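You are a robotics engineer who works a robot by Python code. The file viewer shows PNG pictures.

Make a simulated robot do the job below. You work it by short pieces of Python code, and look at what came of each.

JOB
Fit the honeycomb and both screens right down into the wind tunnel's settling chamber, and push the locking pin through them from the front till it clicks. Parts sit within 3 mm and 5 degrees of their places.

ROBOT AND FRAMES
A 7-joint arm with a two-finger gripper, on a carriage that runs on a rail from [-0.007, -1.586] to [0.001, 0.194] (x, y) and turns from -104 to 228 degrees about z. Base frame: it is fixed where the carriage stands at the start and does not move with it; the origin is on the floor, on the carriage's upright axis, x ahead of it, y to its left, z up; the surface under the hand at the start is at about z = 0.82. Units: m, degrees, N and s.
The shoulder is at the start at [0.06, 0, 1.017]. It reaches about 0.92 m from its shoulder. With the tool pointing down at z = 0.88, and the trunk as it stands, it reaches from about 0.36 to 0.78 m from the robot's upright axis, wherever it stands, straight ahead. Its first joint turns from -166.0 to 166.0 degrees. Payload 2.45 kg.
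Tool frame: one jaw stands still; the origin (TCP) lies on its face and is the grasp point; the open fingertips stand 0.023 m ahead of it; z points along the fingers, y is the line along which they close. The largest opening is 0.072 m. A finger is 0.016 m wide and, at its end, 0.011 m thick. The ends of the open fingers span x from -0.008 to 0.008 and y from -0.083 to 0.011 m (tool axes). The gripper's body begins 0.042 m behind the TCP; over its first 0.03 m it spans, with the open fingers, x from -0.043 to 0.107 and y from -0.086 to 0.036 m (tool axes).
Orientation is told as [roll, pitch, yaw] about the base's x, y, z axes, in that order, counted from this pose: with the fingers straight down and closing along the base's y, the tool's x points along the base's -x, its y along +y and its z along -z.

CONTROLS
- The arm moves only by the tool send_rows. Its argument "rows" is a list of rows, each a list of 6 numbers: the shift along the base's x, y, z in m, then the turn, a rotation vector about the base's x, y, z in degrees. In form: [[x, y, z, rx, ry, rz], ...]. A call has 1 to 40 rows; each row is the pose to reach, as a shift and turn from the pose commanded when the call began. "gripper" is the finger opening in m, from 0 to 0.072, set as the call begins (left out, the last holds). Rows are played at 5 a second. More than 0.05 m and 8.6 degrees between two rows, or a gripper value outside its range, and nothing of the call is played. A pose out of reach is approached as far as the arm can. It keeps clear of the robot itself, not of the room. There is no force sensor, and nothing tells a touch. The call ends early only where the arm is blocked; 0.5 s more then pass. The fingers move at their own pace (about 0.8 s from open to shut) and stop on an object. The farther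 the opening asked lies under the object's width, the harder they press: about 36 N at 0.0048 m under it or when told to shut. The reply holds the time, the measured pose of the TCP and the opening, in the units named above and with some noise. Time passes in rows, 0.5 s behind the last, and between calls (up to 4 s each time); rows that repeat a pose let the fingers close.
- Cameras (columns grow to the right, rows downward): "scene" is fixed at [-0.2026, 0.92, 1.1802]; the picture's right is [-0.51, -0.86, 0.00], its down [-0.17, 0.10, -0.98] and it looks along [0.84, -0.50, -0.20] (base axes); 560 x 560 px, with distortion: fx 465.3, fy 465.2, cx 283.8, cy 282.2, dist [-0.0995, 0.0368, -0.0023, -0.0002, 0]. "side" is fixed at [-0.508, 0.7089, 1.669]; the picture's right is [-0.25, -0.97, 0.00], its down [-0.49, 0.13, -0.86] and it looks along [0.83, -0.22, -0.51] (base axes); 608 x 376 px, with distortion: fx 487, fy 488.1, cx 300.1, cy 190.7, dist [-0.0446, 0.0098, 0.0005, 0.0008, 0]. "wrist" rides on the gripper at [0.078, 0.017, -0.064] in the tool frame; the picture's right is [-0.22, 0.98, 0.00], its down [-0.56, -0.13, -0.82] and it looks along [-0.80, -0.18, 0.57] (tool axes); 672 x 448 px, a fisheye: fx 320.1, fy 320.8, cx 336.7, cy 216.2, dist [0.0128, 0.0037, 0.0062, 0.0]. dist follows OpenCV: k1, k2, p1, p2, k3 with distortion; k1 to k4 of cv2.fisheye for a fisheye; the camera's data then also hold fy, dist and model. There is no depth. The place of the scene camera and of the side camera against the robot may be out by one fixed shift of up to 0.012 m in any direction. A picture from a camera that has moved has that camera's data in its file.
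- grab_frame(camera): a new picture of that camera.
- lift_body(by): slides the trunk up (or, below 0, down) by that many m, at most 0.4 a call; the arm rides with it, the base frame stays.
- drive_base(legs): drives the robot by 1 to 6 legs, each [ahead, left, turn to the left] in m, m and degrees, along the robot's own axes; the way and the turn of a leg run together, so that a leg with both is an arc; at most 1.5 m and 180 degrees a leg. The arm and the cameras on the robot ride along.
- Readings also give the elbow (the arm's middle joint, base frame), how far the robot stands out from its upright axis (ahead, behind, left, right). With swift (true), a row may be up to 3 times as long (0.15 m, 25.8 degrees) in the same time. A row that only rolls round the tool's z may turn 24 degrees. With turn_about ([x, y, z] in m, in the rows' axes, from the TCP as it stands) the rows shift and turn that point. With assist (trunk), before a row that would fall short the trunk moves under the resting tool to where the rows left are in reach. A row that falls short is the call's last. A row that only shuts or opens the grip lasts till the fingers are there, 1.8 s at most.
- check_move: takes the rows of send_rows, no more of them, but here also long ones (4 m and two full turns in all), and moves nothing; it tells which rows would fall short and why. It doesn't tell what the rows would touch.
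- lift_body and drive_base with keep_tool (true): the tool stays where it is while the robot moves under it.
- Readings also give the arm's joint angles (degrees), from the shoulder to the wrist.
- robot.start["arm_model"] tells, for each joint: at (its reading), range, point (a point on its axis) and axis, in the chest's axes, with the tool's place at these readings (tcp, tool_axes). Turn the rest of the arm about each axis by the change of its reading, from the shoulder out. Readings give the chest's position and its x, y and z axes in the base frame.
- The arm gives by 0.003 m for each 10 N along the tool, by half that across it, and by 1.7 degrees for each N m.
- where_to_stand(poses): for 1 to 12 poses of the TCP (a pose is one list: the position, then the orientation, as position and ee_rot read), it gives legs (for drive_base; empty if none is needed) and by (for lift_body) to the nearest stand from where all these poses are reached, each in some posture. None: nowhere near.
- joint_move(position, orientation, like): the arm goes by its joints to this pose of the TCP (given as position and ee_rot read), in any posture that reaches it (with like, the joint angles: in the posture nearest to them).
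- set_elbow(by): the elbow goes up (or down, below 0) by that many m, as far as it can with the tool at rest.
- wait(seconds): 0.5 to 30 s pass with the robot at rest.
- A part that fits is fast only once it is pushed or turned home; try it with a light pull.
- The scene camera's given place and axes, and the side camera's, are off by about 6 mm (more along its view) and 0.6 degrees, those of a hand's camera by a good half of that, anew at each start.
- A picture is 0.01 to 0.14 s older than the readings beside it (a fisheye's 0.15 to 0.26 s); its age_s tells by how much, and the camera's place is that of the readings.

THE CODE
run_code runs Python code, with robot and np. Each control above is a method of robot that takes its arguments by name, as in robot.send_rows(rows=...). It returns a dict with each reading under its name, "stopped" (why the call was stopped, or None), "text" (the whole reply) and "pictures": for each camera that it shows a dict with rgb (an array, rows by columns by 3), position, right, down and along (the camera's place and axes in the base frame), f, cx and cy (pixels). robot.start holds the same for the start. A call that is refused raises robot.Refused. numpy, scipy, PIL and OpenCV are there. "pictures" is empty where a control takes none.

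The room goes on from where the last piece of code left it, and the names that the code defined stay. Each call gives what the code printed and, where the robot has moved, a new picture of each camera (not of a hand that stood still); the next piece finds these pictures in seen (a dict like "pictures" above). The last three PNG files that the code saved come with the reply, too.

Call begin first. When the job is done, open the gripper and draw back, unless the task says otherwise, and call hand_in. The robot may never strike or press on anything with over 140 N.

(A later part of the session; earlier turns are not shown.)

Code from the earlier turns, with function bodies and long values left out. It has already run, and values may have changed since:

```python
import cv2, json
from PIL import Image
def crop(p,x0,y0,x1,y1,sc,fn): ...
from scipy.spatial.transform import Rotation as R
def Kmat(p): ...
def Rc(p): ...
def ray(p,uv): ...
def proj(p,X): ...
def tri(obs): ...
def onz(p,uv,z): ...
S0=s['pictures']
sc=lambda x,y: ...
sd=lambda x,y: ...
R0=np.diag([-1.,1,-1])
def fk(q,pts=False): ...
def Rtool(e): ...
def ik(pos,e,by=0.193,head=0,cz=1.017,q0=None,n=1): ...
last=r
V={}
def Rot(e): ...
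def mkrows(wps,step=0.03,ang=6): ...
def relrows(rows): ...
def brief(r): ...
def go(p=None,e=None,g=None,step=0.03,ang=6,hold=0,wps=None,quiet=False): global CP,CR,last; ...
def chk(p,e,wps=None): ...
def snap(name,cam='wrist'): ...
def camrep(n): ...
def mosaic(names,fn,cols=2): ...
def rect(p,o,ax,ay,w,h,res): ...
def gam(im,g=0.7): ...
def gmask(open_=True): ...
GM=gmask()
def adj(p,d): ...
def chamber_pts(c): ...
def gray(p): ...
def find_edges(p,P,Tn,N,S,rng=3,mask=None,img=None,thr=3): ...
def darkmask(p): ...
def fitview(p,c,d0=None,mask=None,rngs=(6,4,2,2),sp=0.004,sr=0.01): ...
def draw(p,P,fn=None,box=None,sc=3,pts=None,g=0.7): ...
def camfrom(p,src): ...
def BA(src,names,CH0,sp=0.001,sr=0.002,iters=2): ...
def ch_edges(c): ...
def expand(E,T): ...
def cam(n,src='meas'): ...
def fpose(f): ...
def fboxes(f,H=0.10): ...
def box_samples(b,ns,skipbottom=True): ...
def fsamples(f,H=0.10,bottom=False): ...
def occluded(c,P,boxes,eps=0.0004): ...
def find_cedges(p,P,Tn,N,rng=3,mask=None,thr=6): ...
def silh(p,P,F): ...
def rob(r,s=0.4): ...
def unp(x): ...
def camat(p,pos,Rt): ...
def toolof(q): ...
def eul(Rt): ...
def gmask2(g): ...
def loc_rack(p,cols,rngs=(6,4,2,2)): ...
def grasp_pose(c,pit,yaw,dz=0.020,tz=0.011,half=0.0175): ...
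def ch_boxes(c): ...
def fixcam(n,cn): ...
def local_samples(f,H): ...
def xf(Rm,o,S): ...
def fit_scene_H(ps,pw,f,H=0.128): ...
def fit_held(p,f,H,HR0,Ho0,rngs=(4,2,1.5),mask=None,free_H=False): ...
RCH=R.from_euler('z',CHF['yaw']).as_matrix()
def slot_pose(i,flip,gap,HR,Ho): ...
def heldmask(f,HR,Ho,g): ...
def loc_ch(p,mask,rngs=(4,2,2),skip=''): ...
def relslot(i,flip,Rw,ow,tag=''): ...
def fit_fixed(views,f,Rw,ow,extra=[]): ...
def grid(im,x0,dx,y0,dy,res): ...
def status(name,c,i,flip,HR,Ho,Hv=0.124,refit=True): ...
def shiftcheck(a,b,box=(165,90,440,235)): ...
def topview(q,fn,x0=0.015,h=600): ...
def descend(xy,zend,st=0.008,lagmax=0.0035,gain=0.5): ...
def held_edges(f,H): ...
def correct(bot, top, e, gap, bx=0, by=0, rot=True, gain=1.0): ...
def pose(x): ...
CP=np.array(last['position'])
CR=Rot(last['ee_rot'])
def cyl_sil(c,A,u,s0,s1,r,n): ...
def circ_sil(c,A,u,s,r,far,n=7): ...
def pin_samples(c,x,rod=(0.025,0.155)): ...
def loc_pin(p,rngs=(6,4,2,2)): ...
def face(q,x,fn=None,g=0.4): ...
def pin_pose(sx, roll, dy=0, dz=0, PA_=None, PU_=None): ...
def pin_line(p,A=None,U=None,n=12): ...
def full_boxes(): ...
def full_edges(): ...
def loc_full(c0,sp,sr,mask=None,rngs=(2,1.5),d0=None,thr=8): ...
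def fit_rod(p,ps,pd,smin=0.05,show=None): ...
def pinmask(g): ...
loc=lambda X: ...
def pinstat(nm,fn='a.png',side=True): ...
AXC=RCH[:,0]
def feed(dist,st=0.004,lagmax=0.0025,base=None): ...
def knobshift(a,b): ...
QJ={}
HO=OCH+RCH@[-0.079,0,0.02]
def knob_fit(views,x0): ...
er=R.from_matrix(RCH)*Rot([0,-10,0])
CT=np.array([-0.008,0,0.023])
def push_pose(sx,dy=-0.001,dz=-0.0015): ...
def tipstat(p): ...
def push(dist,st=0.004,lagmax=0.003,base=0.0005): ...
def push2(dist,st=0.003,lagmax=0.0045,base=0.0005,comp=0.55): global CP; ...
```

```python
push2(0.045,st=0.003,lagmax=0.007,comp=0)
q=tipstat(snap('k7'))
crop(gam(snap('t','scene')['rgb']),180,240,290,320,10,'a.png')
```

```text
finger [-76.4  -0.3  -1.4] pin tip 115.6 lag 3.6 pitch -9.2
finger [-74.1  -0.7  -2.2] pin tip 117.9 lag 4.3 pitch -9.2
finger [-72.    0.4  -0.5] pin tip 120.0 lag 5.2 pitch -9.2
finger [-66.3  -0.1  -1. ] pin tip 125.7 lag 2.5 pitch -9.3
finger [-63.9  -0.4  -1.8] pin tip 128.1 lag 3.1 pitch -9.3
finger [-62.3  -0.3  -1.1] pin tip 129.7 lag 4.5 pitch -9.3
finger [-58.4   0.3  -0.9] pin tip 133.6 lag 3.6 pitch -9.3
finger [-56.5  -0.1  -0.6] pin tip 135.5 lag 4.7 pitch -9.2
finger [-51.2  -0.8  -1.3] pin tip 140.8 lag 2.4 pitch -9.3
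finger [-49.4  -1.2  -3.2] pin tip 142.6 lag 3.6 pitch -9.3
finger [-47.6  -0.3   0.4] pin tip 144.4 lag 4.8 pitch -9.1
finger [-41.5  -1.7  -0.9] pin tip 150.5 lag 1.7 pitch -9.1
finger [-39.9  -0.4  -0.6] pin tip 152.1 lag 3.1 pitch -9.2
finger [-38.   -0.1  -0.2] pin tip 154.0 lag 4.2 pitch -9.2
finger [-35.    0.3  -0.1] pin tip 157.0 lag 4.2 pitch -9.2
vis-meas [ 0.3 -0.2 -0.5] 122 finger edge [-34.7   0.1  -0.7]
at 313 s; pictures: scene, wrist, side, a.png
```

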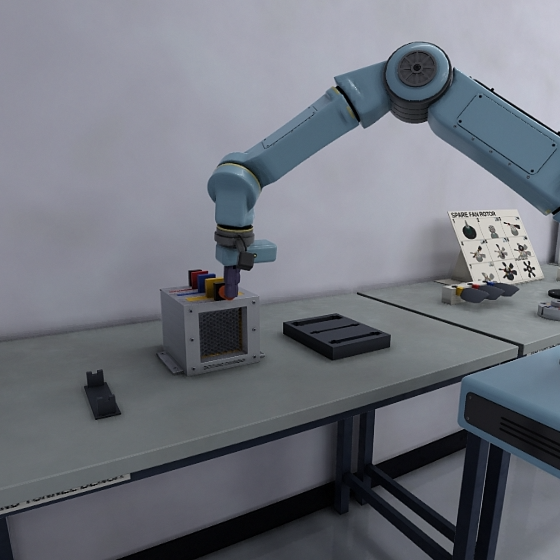

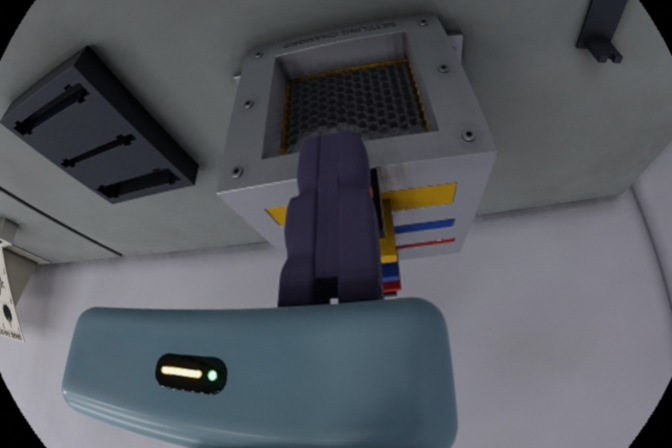

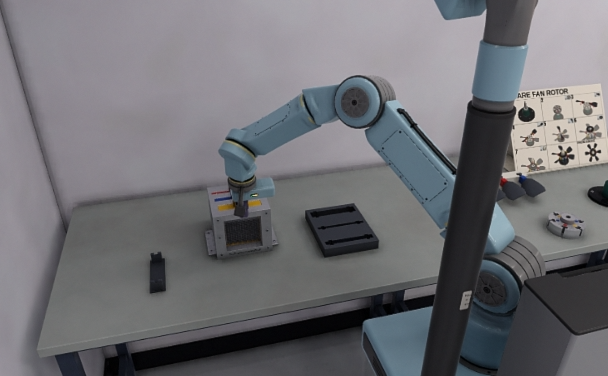

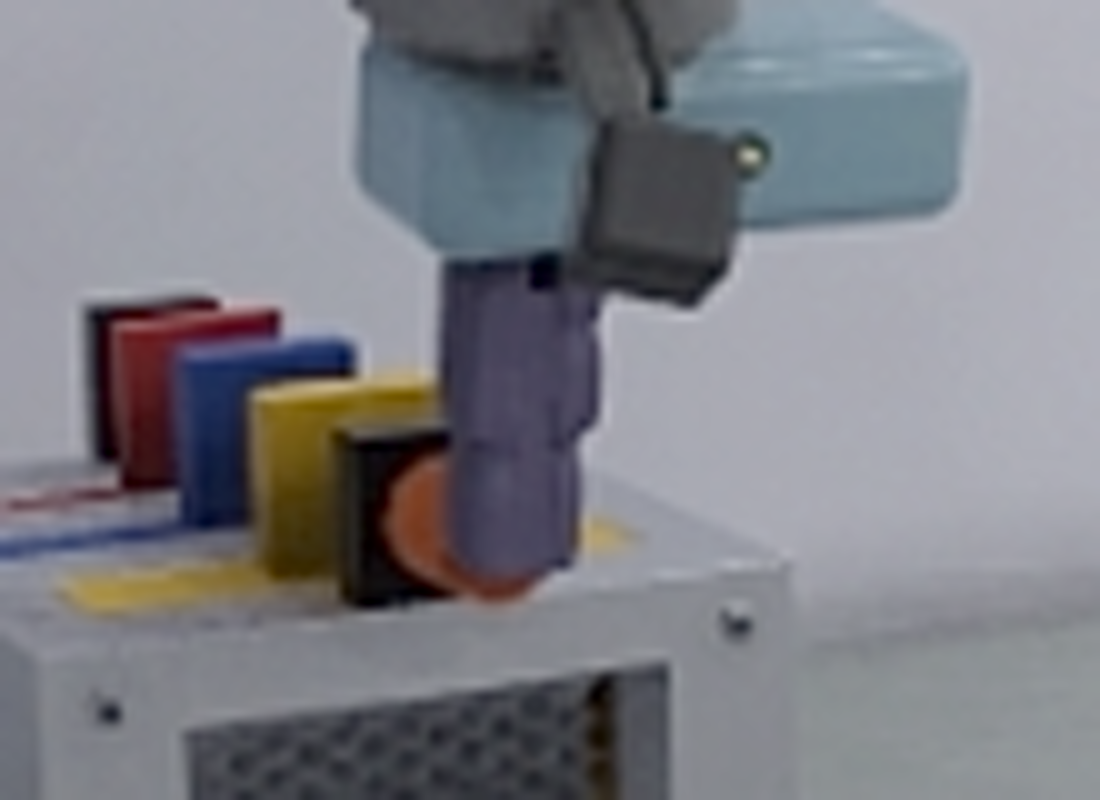

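```python
push2(0.016,st=0.002,lagmax=0.0075,comp=0)
q=tipstat(snap('k8'))
crop(gam(snap('t','scene')['rgb']),180,240,290,320,10,'a.png')
```

```text
finger [-33.   -0.8  -0.3] pin tip 159.0 lag 4.2 pitch -9.2
finger [-30.5  -0.2  -0.2] pin tip 161.5 lag 3.7 pitch -9.2
finger [-29.3   0.7  -0.8] pin tip 162.7 lag 4.5 pitch -9.2
finger [-27.4  -0.1  -0.8] pin tip 164.6 lag 4.6 pitch -9.2
finger [-27.7  -0.7  -1.1] pin tip 164.3 lag 6.9 pitch -9.2
finger [-27.7  -0.8  -1.2] pin tip 164.3 lag 8.7 pitch -8.8
STOP
vis-meas [0.7 0.6 0.3] 123 finger edge [-26.9  -0.1  -0.9]
at 316 s; pictures: scene, wrist, side, a.png
```

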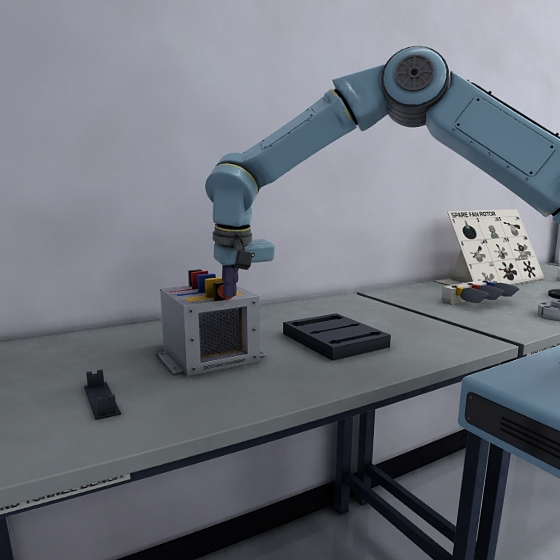

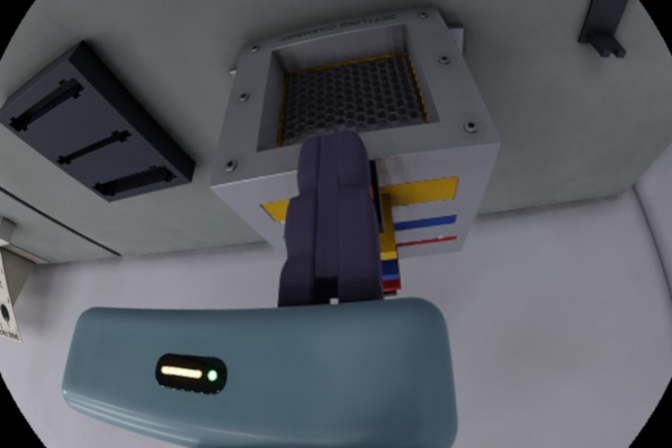

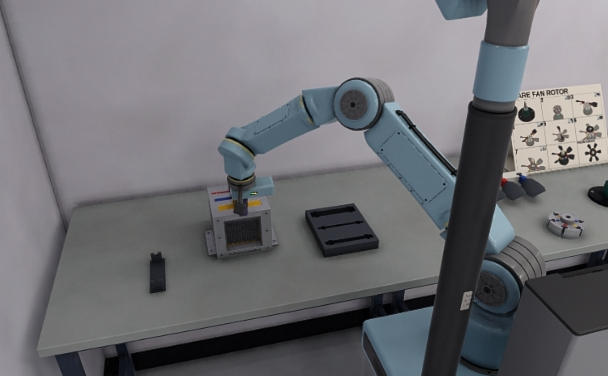

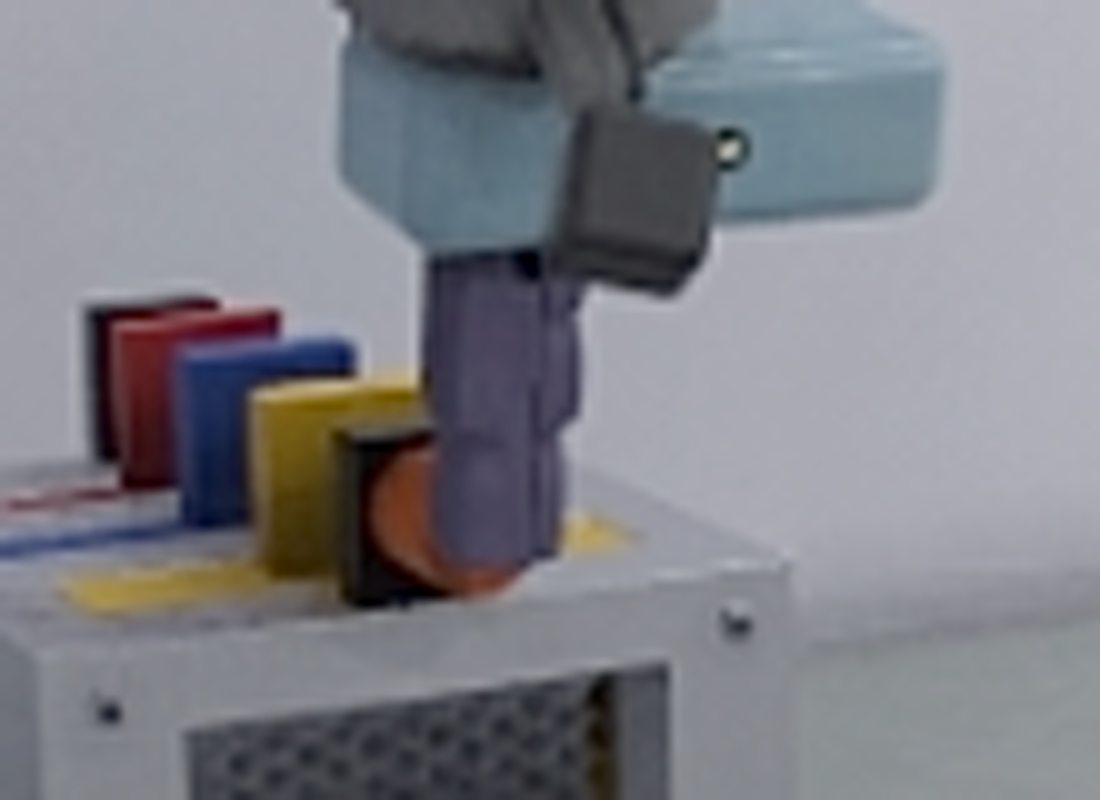

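```python
go(CP-AXC*0.03,CR,step=0.006)
go(CP+[0,0,0.06],CR,step=0.02,g=0.072)
go([0.56,0.56,1.06],[0,5,50],ang=7,step=0.02)
go([0.605,0.545,1.045],[0,5,90],ang=7,step=0.02,hold=3);p=snap('m1')
go([0.57,0.56,1.045],[0,5,90],ang=7,step=0.02,hold=3);p=snap('m2')
ims=[]
for n in ('m1','m2'):
    q,d,PP=loc_full(cam(V[n]),0.002,0.002,GM,rngs=(4,3,2,1.5),thr=5);QJ[n]=q
    u=proj(q,HO)[0].astype(int);ims.append(draw(q,None,None,(u[0]-45,u[1]-50,u[0]+75,u[1]+50),5.5,g=0.55))
Image.fromarray(np.hstack(ims)).save('a.png')
knob_fit([(QJ['m1'],GM),(QJ['m2'],GM)],HO-AXC*0.001)
mosaic(['m1','m2'],'b.png')
```

```text
t 317.9 pos [0.5279, 0.5916, 0.9998] rot [0.0, -9.9, -0.4] g 0.0 q [-30.3, 46.6, 21.0, 83.1, -45.2, 57.0, 48.5] stop None | cmd [0.5277 0.5897 1.0007] [ -0.  -10.   -0.4]
t 319.1 pos [0.5289, 0.5897, 1.0583] rot [0.0, -9.9, -0.3] g 0.0719 q [-29.9, 42.3, 21.8, 80.1, -44.2, 65.0, 42.4] stop None | cmd [0.5277 0.5897 1.0607] [ -0.  -10.   -0.4]
t 321.1 pos [0.5607, 0.5615, 1.0587] rot [-0.3, 5.0, 49.6] g 0.0719 q [-21.6, 51.0, 32.2, 66.4, -52.4, 88.9, -23.0] stop None | cmd [0.56 0.56 1.06] [ 0.  5. 50.]
t 323.1 pos [0.6056, 0.5451, 1.0427] rot [-0.1, 4.9, 90.0] g 0.0719 q [-19.4, 55.7, 34.4, 60.1, -59.4, 90.2, -65.5] stop None | cmd [0.605 0.545 1.045] [ 0.  5. 90.]
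t 324.2 pos [0.5702, 0.5584, 1.0432] rot [-0.1, 4.9, 90.0] g 0.0719 q [-20.1, 52.6, 35.5, 67.4, -57.8, 86.3, -59.1] stop None | cmd [0.57  0.56  1.045] [ 0.  5. 90.]
knob front [-1.2 -0.8 -0.2] [np.int64(34), np.int64(11)] 0.37
at 324 s; pictures: scene, wrist, side, a.png, b.png
```

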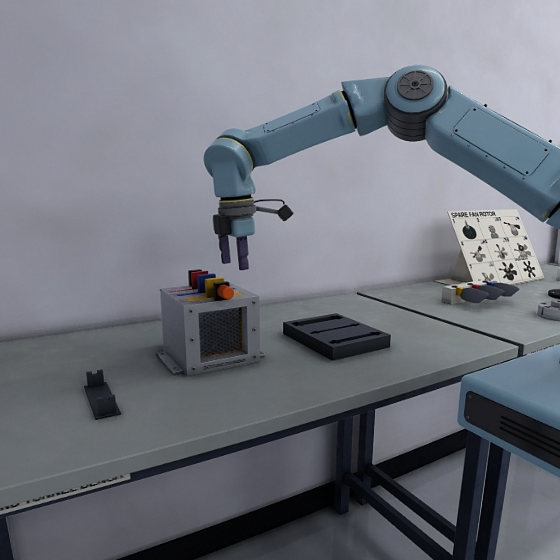

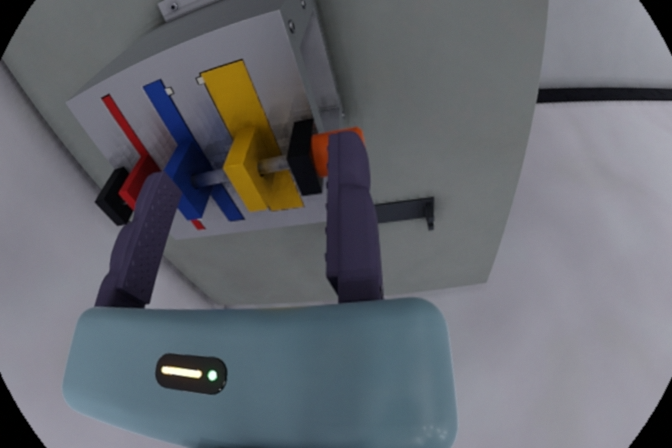

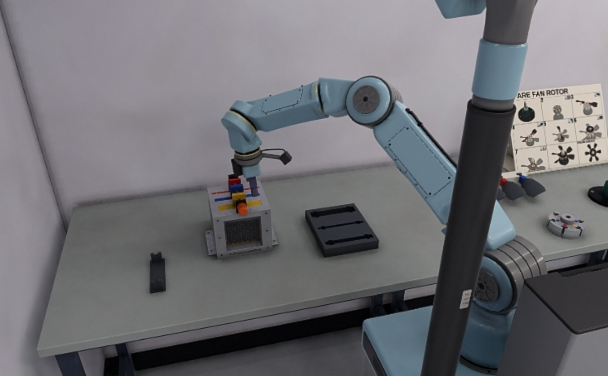

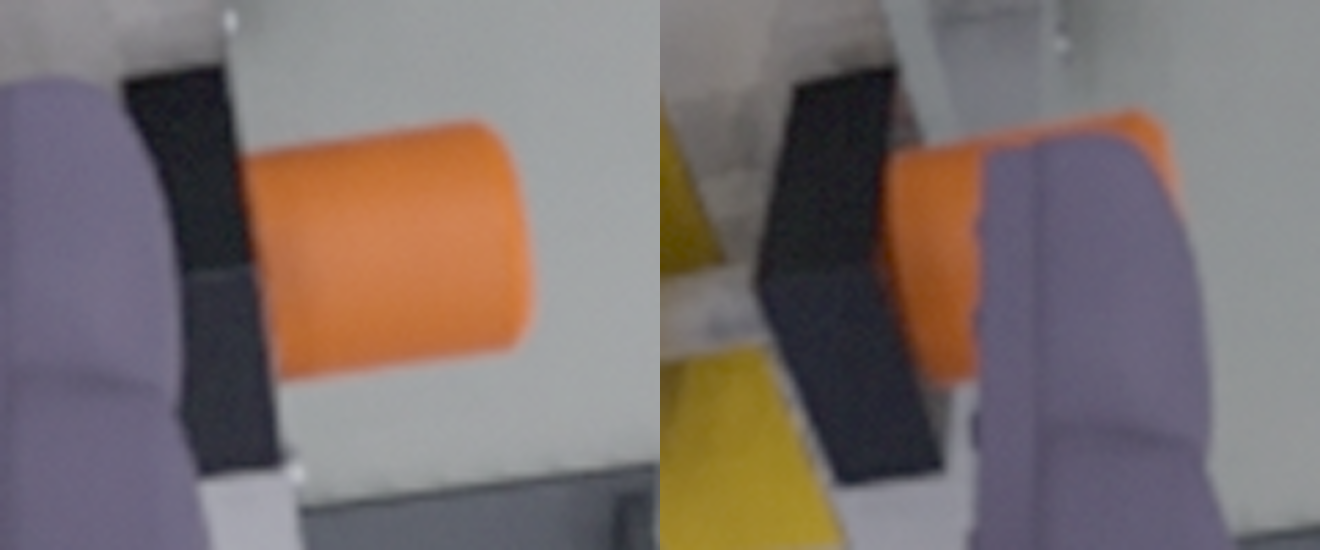

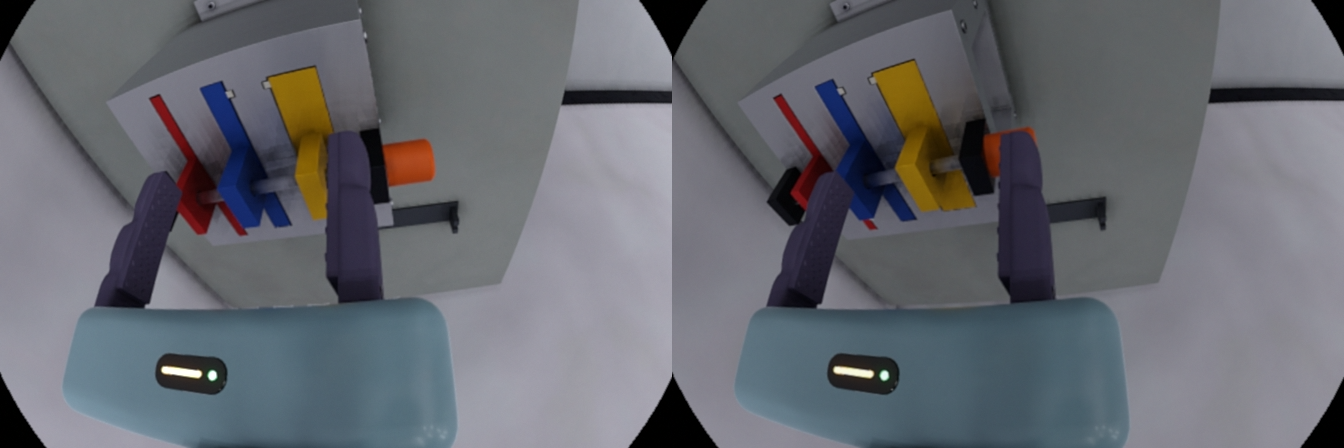

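```python
go([0.62,0.56,1.07],[0,15,120],ang=7,step=0.02)
W=[([0.70,0.555,1.06],[0,26,165]),([0.735,0.55,1.05],[0,30,172])]
chk(None,None,W)
```

```text
t 325.7 pos [0.6191, 0.5605, 1.0682] rot [-0.2, 14.8, 120.2] g 0.0719 q [-26.2, 56.5, 29.6, 52.0, -69.2, 98.2, -97.9] stop None | cmd [0.62 0.56 1.07] [ -0.  15. 120.]
every row is in reach
at 326 s; pictures: scene, wrist, side
```

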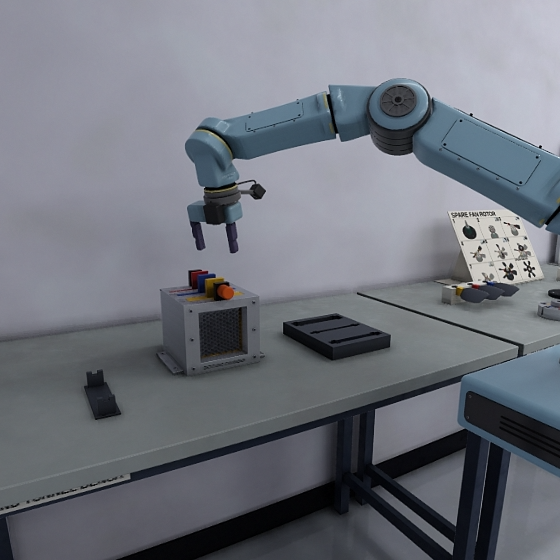

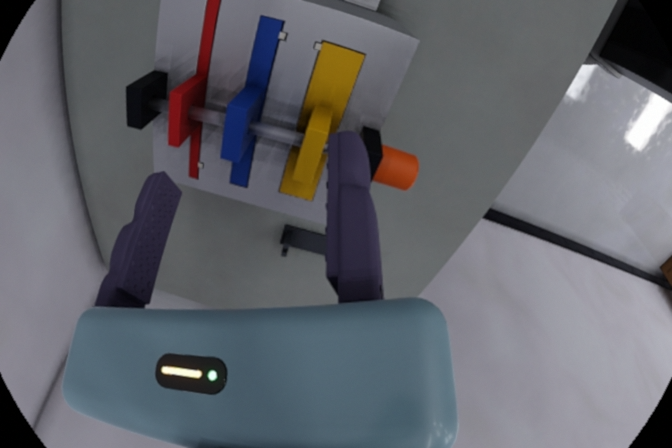

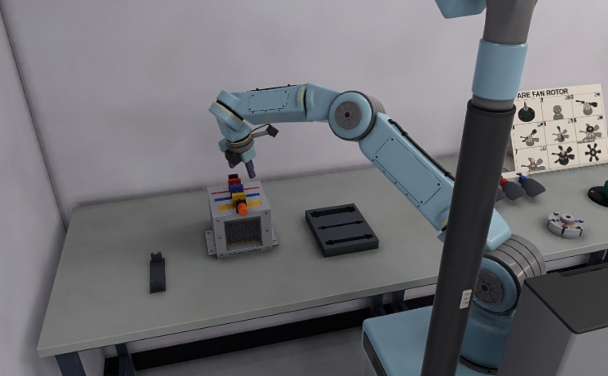

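```python
go(wps=W,ang=6,step=0.02,hold=3);p=snap('m3')
q,d,PP=loc_full(cam(p),0.002,0.002,GM,rngs=(4,3,2,1.5),thr=5)
u=proj(q,HO+AXC*0.158)[0].astype(int);draw(q,None,'a.png',(u[0]-70,max(0,u[1]-50),u[0]+70,u[1]+70),8,g=0.55);
```

```text
t 328.4 pos [0.7382, 0.5499, 1.0484] rot [-0.1, 30.0, 172.1] g 0.0719 q [-21.2, 63.3, 33.7, 45.6, -77.5, 71.9, -137.2] stop None | cmd [0.735 0.55  1.05 ] [  0.  30. 172.]
at 328 s; pictures: scene, wrist, side, a.png
```

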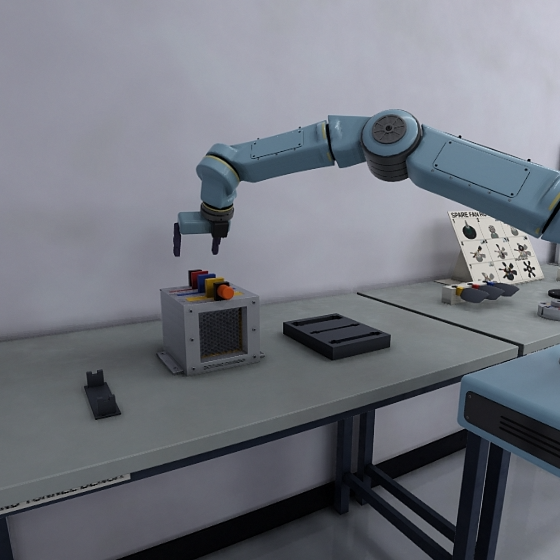

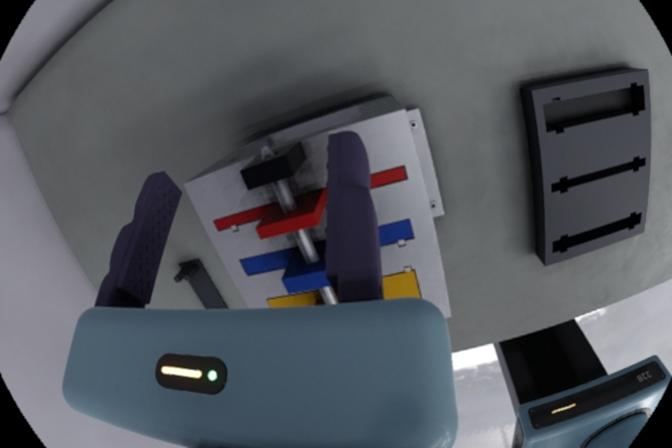

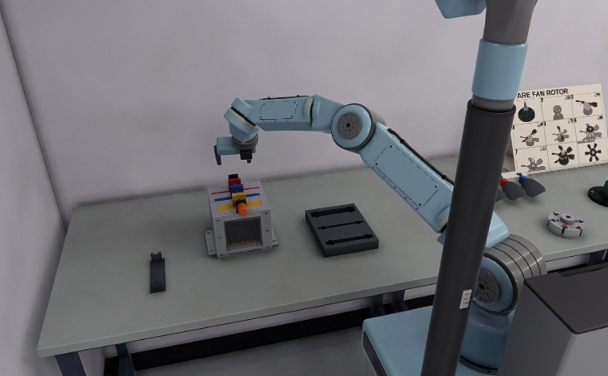

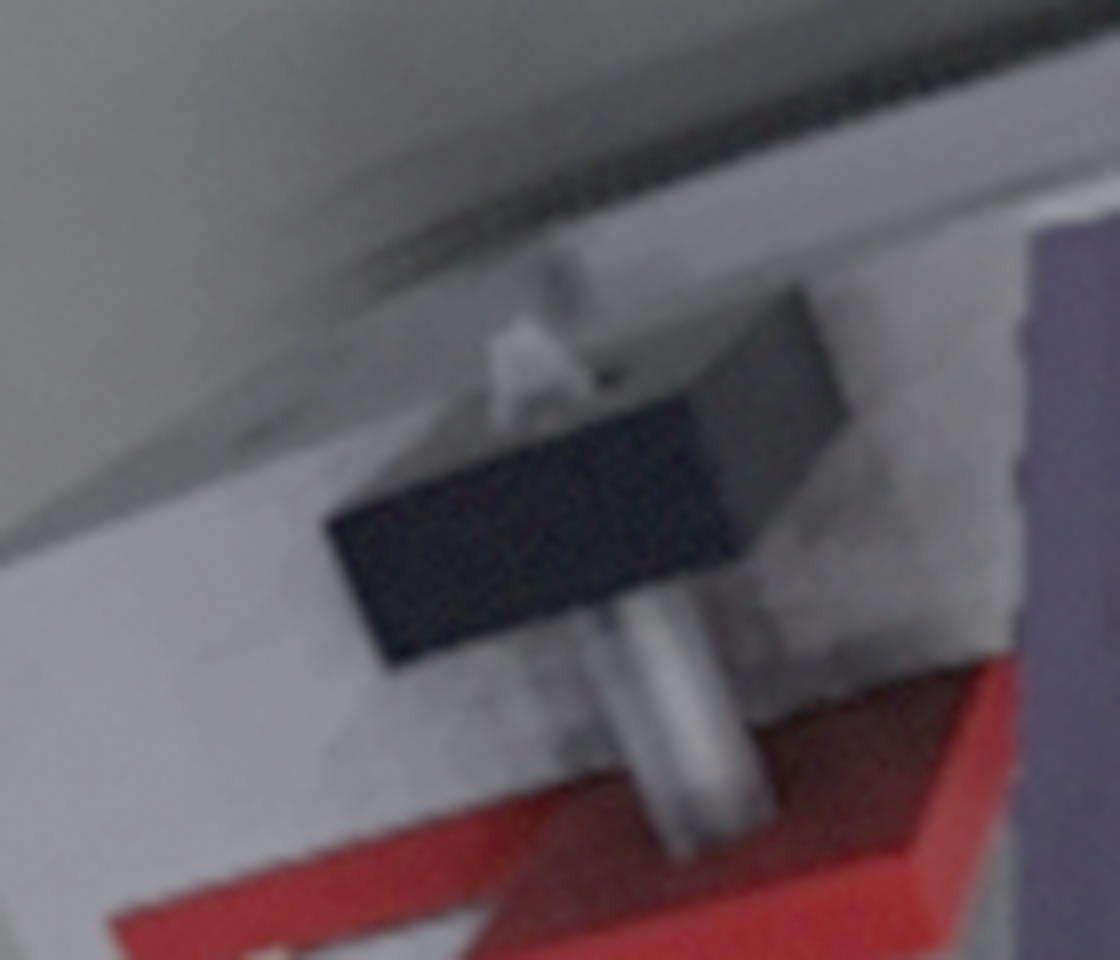

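```python
go([0.64,0.56,1.08],[0,12,90],ang=7,step=0.025)
ep=R.from_matrix(RCH)*Rot([0,-5,0]);Rq=ep.as_matrix()@R0
KC2=HO+RCH@[-0.0155,-0.0005,0]
gp=KC2+Rq@[0,0.0118,-0.012]
go(gp+[0,0.005,0.07],ep,ang=7,step=0.025,g=0.042)
go(gp+[0,0.005,0.0],ep,step=0.01,hold=3);p=snap('n1')
def toolvis(p):
    m=gmask2(p['g']);im=p['rgb'].astype(float);m|=cv2.dilate(((im[...,0]>1.6*im[...,2]+15)&(im[...,0]>1.6*im[...,1])).astype(np.uint8),np.ones((9,9),np.uint8))
    q,d,PP=loc_full(cam(p),0.002,0.002,m,rngs=(3,2,1.5),thr=4);pos,Rt=toolof(q)
    print('vis-meas',((pos-p['mp'])*1000).round(1),len(PP),'vis-target',((pos-gp)*1000).round(1));return pos
pos=toolvis(p)
go(CP+(gp-pos)+[0,0.0003,0],ep,hold=3);pos=toolvis(snap('n2'))
```

```text
t 331.2 pos [0.6416, 0.5615, 1.0782] rot [-0.2, 12.1, 89.9] g 0.0719 q [-30.9, 65.9, 22.4, 25.8, -70.9, 120.6, -91.4] stop None | cmd [0.64 0.56 1.08] [ 0. 12. 90.]
t 334.4 pos [0.5747, 0.6089, 1.0594] rot [0.0, -5.1, -0.3] g 0.0418 q [-26.6, 52.5, 30.2, 61.6, -52.6, 81.7, 32.7] stop None | cmd [0.5721 0.608  1.0617] [ 0.  -5.  -0.4]
t 336.7 pos [0.5757, 0.6075, 0.9917] rot [-0.1, -5.1, -0.3] g 0.0418 q [-26.3, 56.4, 29.1, 66.2, -51.8, 72.0, 38.6] stop None | cmd [0.5721 0.608  0.9917] [-0.  -5.  -0.4]
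vis-meas [-1.   0.1 -0.2] 109 vis-target [ 2.6  4.5 -0.2]
t 337.6 pos [0.5713, 0.6049, 0.9907] rot [-0.1, -5.1, -0.3] g 0.0418 q [-25.9, 55.8, 29.2, 67.9, -51.5, 70.9, 39.4] stop None | cmd [0.5695 0.6038 0.9919] [-0.  -5.  -0.4]
vis-meas [-0.  -1.  -0.3] 108 vis-target [-0.9  0.9 -1.2]
at 338 s; pictures: scene, wrist, side
```

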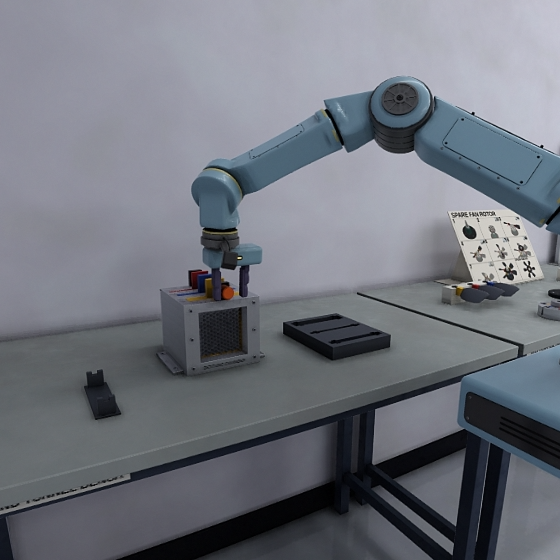

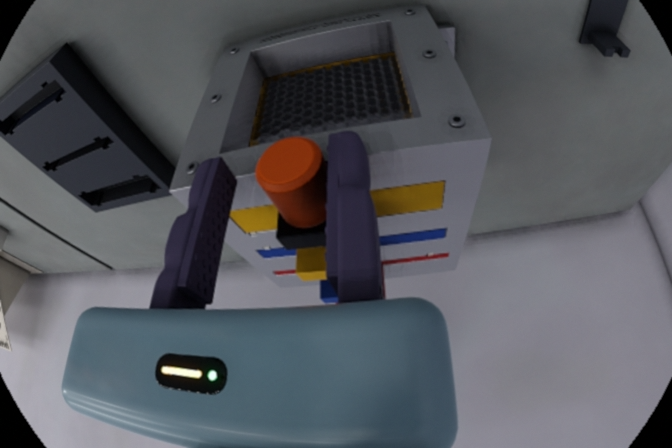

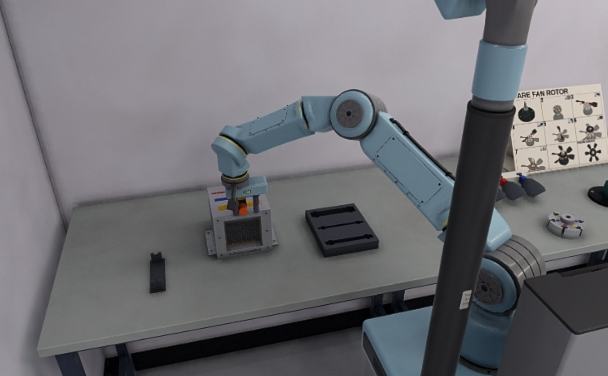

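```python
go(CP+[0,-0.001,0],ep,g=0.028,hold=2)
go(g=0.0,hold=4);p0=toolvis(snap('n3'));c0=CP.copy()
for k in (0.002,0.004):
    go(c0-AXC*k,CR,step=0.001,hold=1);p1=toolvis(snap('n4'));print('pull',k,'moved',((p1-p0)*1000).round(1),knobshift('n3','n4'))
go(c0+AXC*0.004,CR,step=0.002,hold=1);p1=toolvis(snap('n5'));print('press home, moved',((p1-p0)*1000).round(1))
go(c0+AXC*0.001,CR,step=0.002)
```

```text
t 338.3 pos [0.571, 0.6018, 0.9904] rot [-0.1, -5.1, -0.3] g 0.028 q [-25.8, 55.6, 29.2, 68.2, -51.5, 70.7, 39.6] stop None | cmd [0.5695 0.6028 0.9919] [-0.  -5.  -0.4]
t 339.9 pos [0.571, 0.6015, 0.9905] rot [-0.1, -5.1, -0.4] g 0.0227 q [-25.8, 55.6, 29.2, 68.3, -51.5, 70.7, 39.7] stop None | cmd [0.5695 0.6028 0.9919] [-0.  -5.  -0.4]
vis-meas [-0.1  1.3  0.1] 100 vis-target [-1.2 -0.2 -1.1]
t 340.6 pos [0.571, 0.6016, 0.9904] rot [-0.1, -5.1, -0.4] g 0.0227 q [-25.8, 55.6, 29.2, 68.3, -51.5, 70.6, 39.7] stop None | cmd [0.5675 0.6028 0.9919] [-0.  -5.  -0.4]
vis-meas [-0.1  1.2  0.2] 99 vis-target [-1.2 -0.2 -1.1]
pull 0.002 moved [-0.  0. -0.] [-0.05 -0.1  -8.    1.    0.  ]
t 341.5 pos [0.5709, 0.6017, 0.9904] rot [-0.1, -5.2, -0.4] g 0.0227 q [-25.8, 55.5, 29.2, 68.5, -51.5, 70.4, 39.9] stop None | cmd [0.5655 0.6028 0.9919] [-0.  -5.  -0.4]
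vis-meas [-0.1  1.2  0.2] 98 vis-target [-1.3 -0.1 -1.1]
pull 0.004 moved [-0.   0.1 -0. ] [ 0.17  0.11 29.    0.    0.  ]
t 342.9 pos [0.5713, 0.6046, 0.9919] rot [-0.2, -4.8, -0.8] g 0.0227 q [-26.0, 55.9, 29.0, 67.5, -51.3, 71.3, 39.2] stop None | cmd [0.5735 0.6027 0.9919] [-0.  -5.  -0.4]
vis-meas [-0.2 -0.4 -0.9] 97 vis-target [-1.1  1.2 -0.7]
press home, moved [0.2 1.4 0.4]
t 343.5 pos [0.5713, 0.6042, 0.9916] rot [-0.1, -5.0, -0.5] g 0.0227 q [-25.9, 55.7, 29.1, 68.0, -51.3, 70.8, 39.4] stop None | cmd [0.5705 0.6028 0.9919] [-0.  -5.  -0.4]
at 344 s; pictures: scene, wrist, side
```

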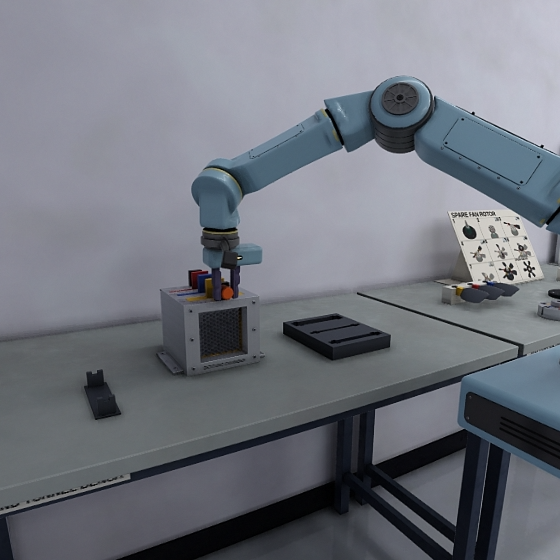

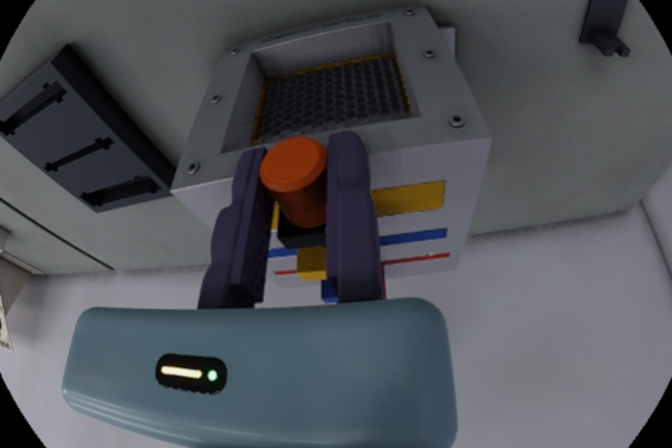

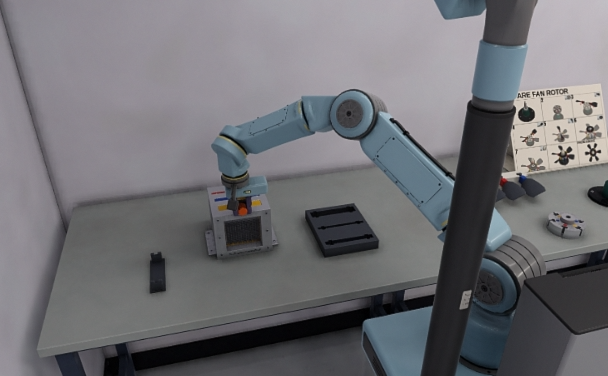

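```python
go(g=0.045,hold=3)
go(CP+[0,0.005,0],CR)
go(CP+[-0.003,0,0.07],CR,step=0.015)
go([0.605,0.545,1.06],[0,5,90],ang=7,step=0.02,g=0.072)
go([0.605,0.545,1.045],[0,5,90],hold=3);p=snap('z1')
q,d,PP=loc_full(cam(p),0.002,0.002,GM,rngs=(4,3,2,1.5),thr=5)
knob_fit([(q,GM)],HO-AXC*0.001)
draw(q,None,'a.png',(100,30,460,260),3.6,g=0.6)
go([0.55,0.52,1.12],[0,0,45],ang=7,step=0.03)
go([0.45,0.42,1.18],[0,0,0],ang=7,step=0.03,hold=2)
a=cv2.resize(gam(snap('t','scene')['rgb'][250:430,70:400]),None,fx=4,fy=4,interpolation=cv2.INTER_CUBIC)
b=cv2.resize(gam(S0['scene']['rgb'][250:430,70:400]),None,fx=4,fy=4,interpolation=cv2.INTER_CUBIC)
Image.fromarray(np.vstack([b,a])).save('b.png')
```

```text
t 344.7 pos [0.5721, 0.6033, 0.9893] rot [-0.1, -5.0, -0.4] g 0.0446 q [-25.9, 55.8, 29.1, 68.0, -51.3, 70.6, 39.4] stop None | cmd [0.5705 0.6028 0.9919] [-0.  -5.  -0.4]
t 345.4 pos [0.5716, 0.6086, 0.9918] rot [-0.1, -5.0, -0.5] g 0.0446 q [-26.6, 56.2, 28.9, 66.8, -51.4, 71.4, 39.2] stop None | cmd [0.5705 0.6078 0.9919] [-0.  -5.  -0.4]
t 346.9 pos [0.5693, 0.6101, 1.0603] rot [-0.1, -5.0, -0.5] g 0.0446 q [-26.5, 51.8, 30.3, 62.9, -52.5, 81.0, 33.6] stop None | cmd [0.5675 0.6078 1.0619] [-0.  -5.  -0.4]
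t 349.9 pos [0.6074, 0.5451, 1.0592] rot [-0.1, 5.1, 90.0] g 0.0716 q [-18.3, 55.8, 38.4, 58.2, -64.0, 94.8, -66.7] stop None | cmd [0.605 0.545 1.06 ] [ 0.  5. 90.]
t 350.8 pos [0.6074, 0.5462, 1.0441] rot [-0.2, 5.1, 89.8] g 0.0716 q [-18.2, 56.8, 38.3, 59.0, -63.7, 92.7, -65.0] stop None | cmd [0.605 0.545 1.045] [ 0.  5. 90.]
knob front [-1.2  0.1 -0.8] [np.int64(34)] 0.24
t 352.8 pos [0.5521, 0.519, 1.1188] rot [-0.2, 0.0, 44.9] g 0.0716 q [-12.3, 42.5, 39.8, 75.1, -52.1, 85.4, -16.8] stop None | cmd [0.55 0.52 1.12] [ 0.  0. 45.]
t 354.7 pos [0.4509, 0.4208, 1.1787] rot [0.1, -0.2, -0.4] g 0.0716 q [-1.9, 18.0, 36.6, 101.2, -33.2, 76.1, 21.1] stop None | cmd [0.45 0.42 1.18] [0. 0. 0.]
at 355 s; pictures: scene, wrist, side, a.png, b.png
```

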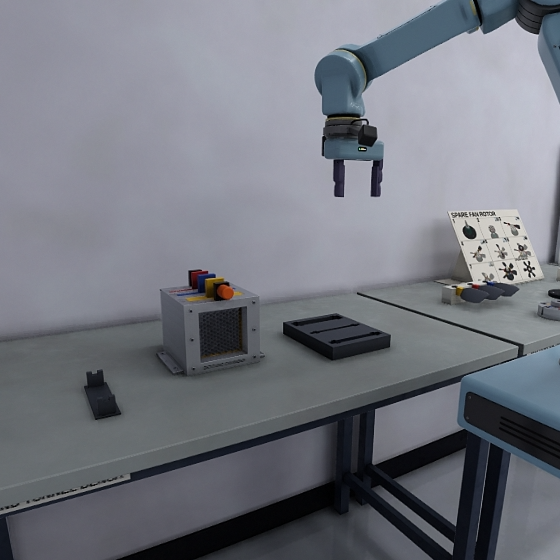

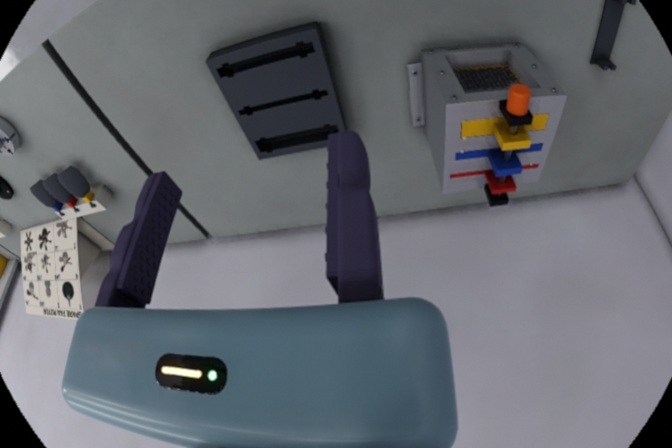

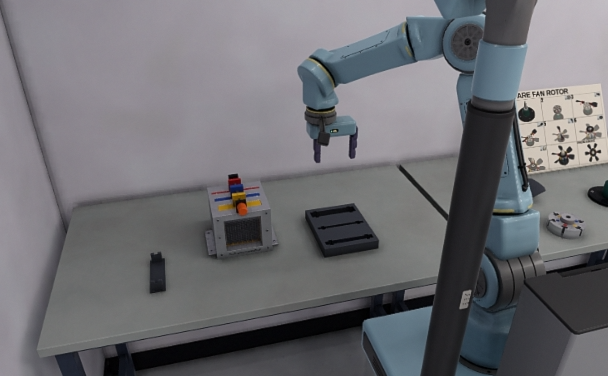

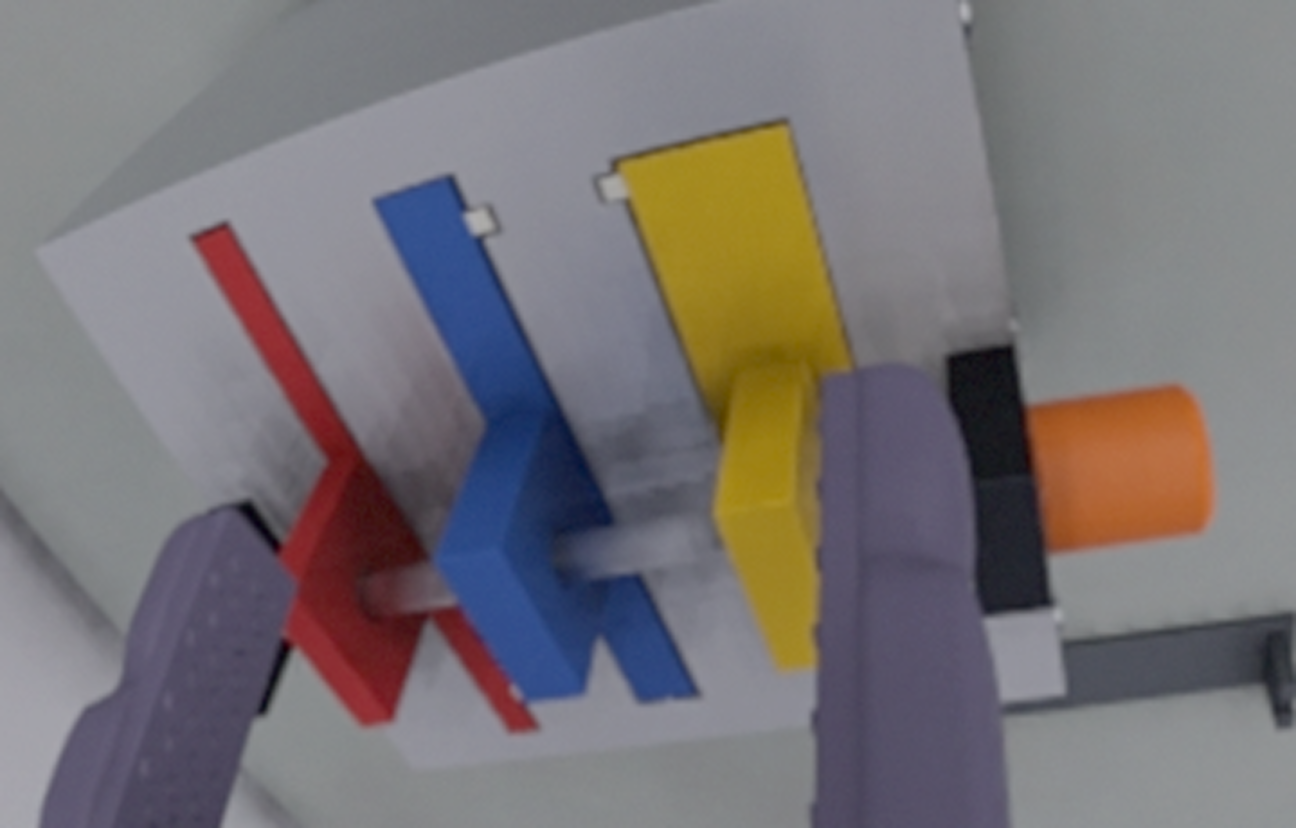

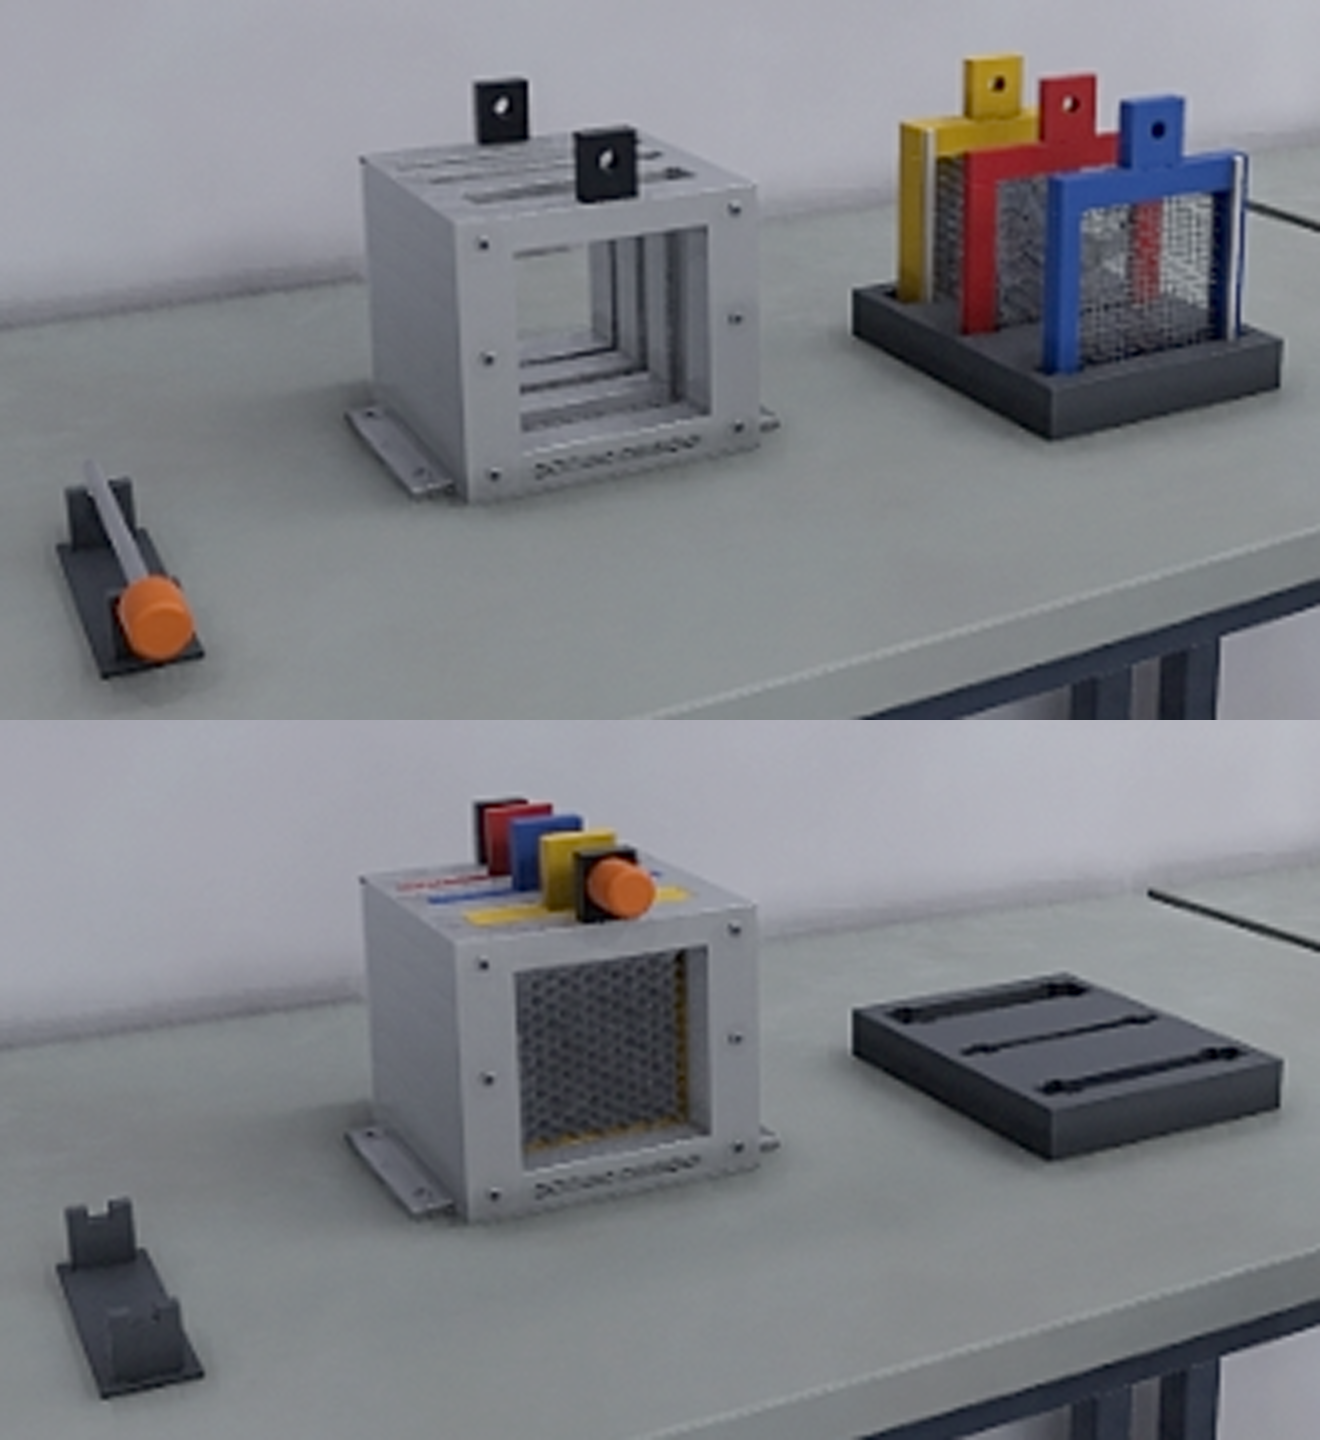

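Request:
hand_in()

```text
Handed in.
```

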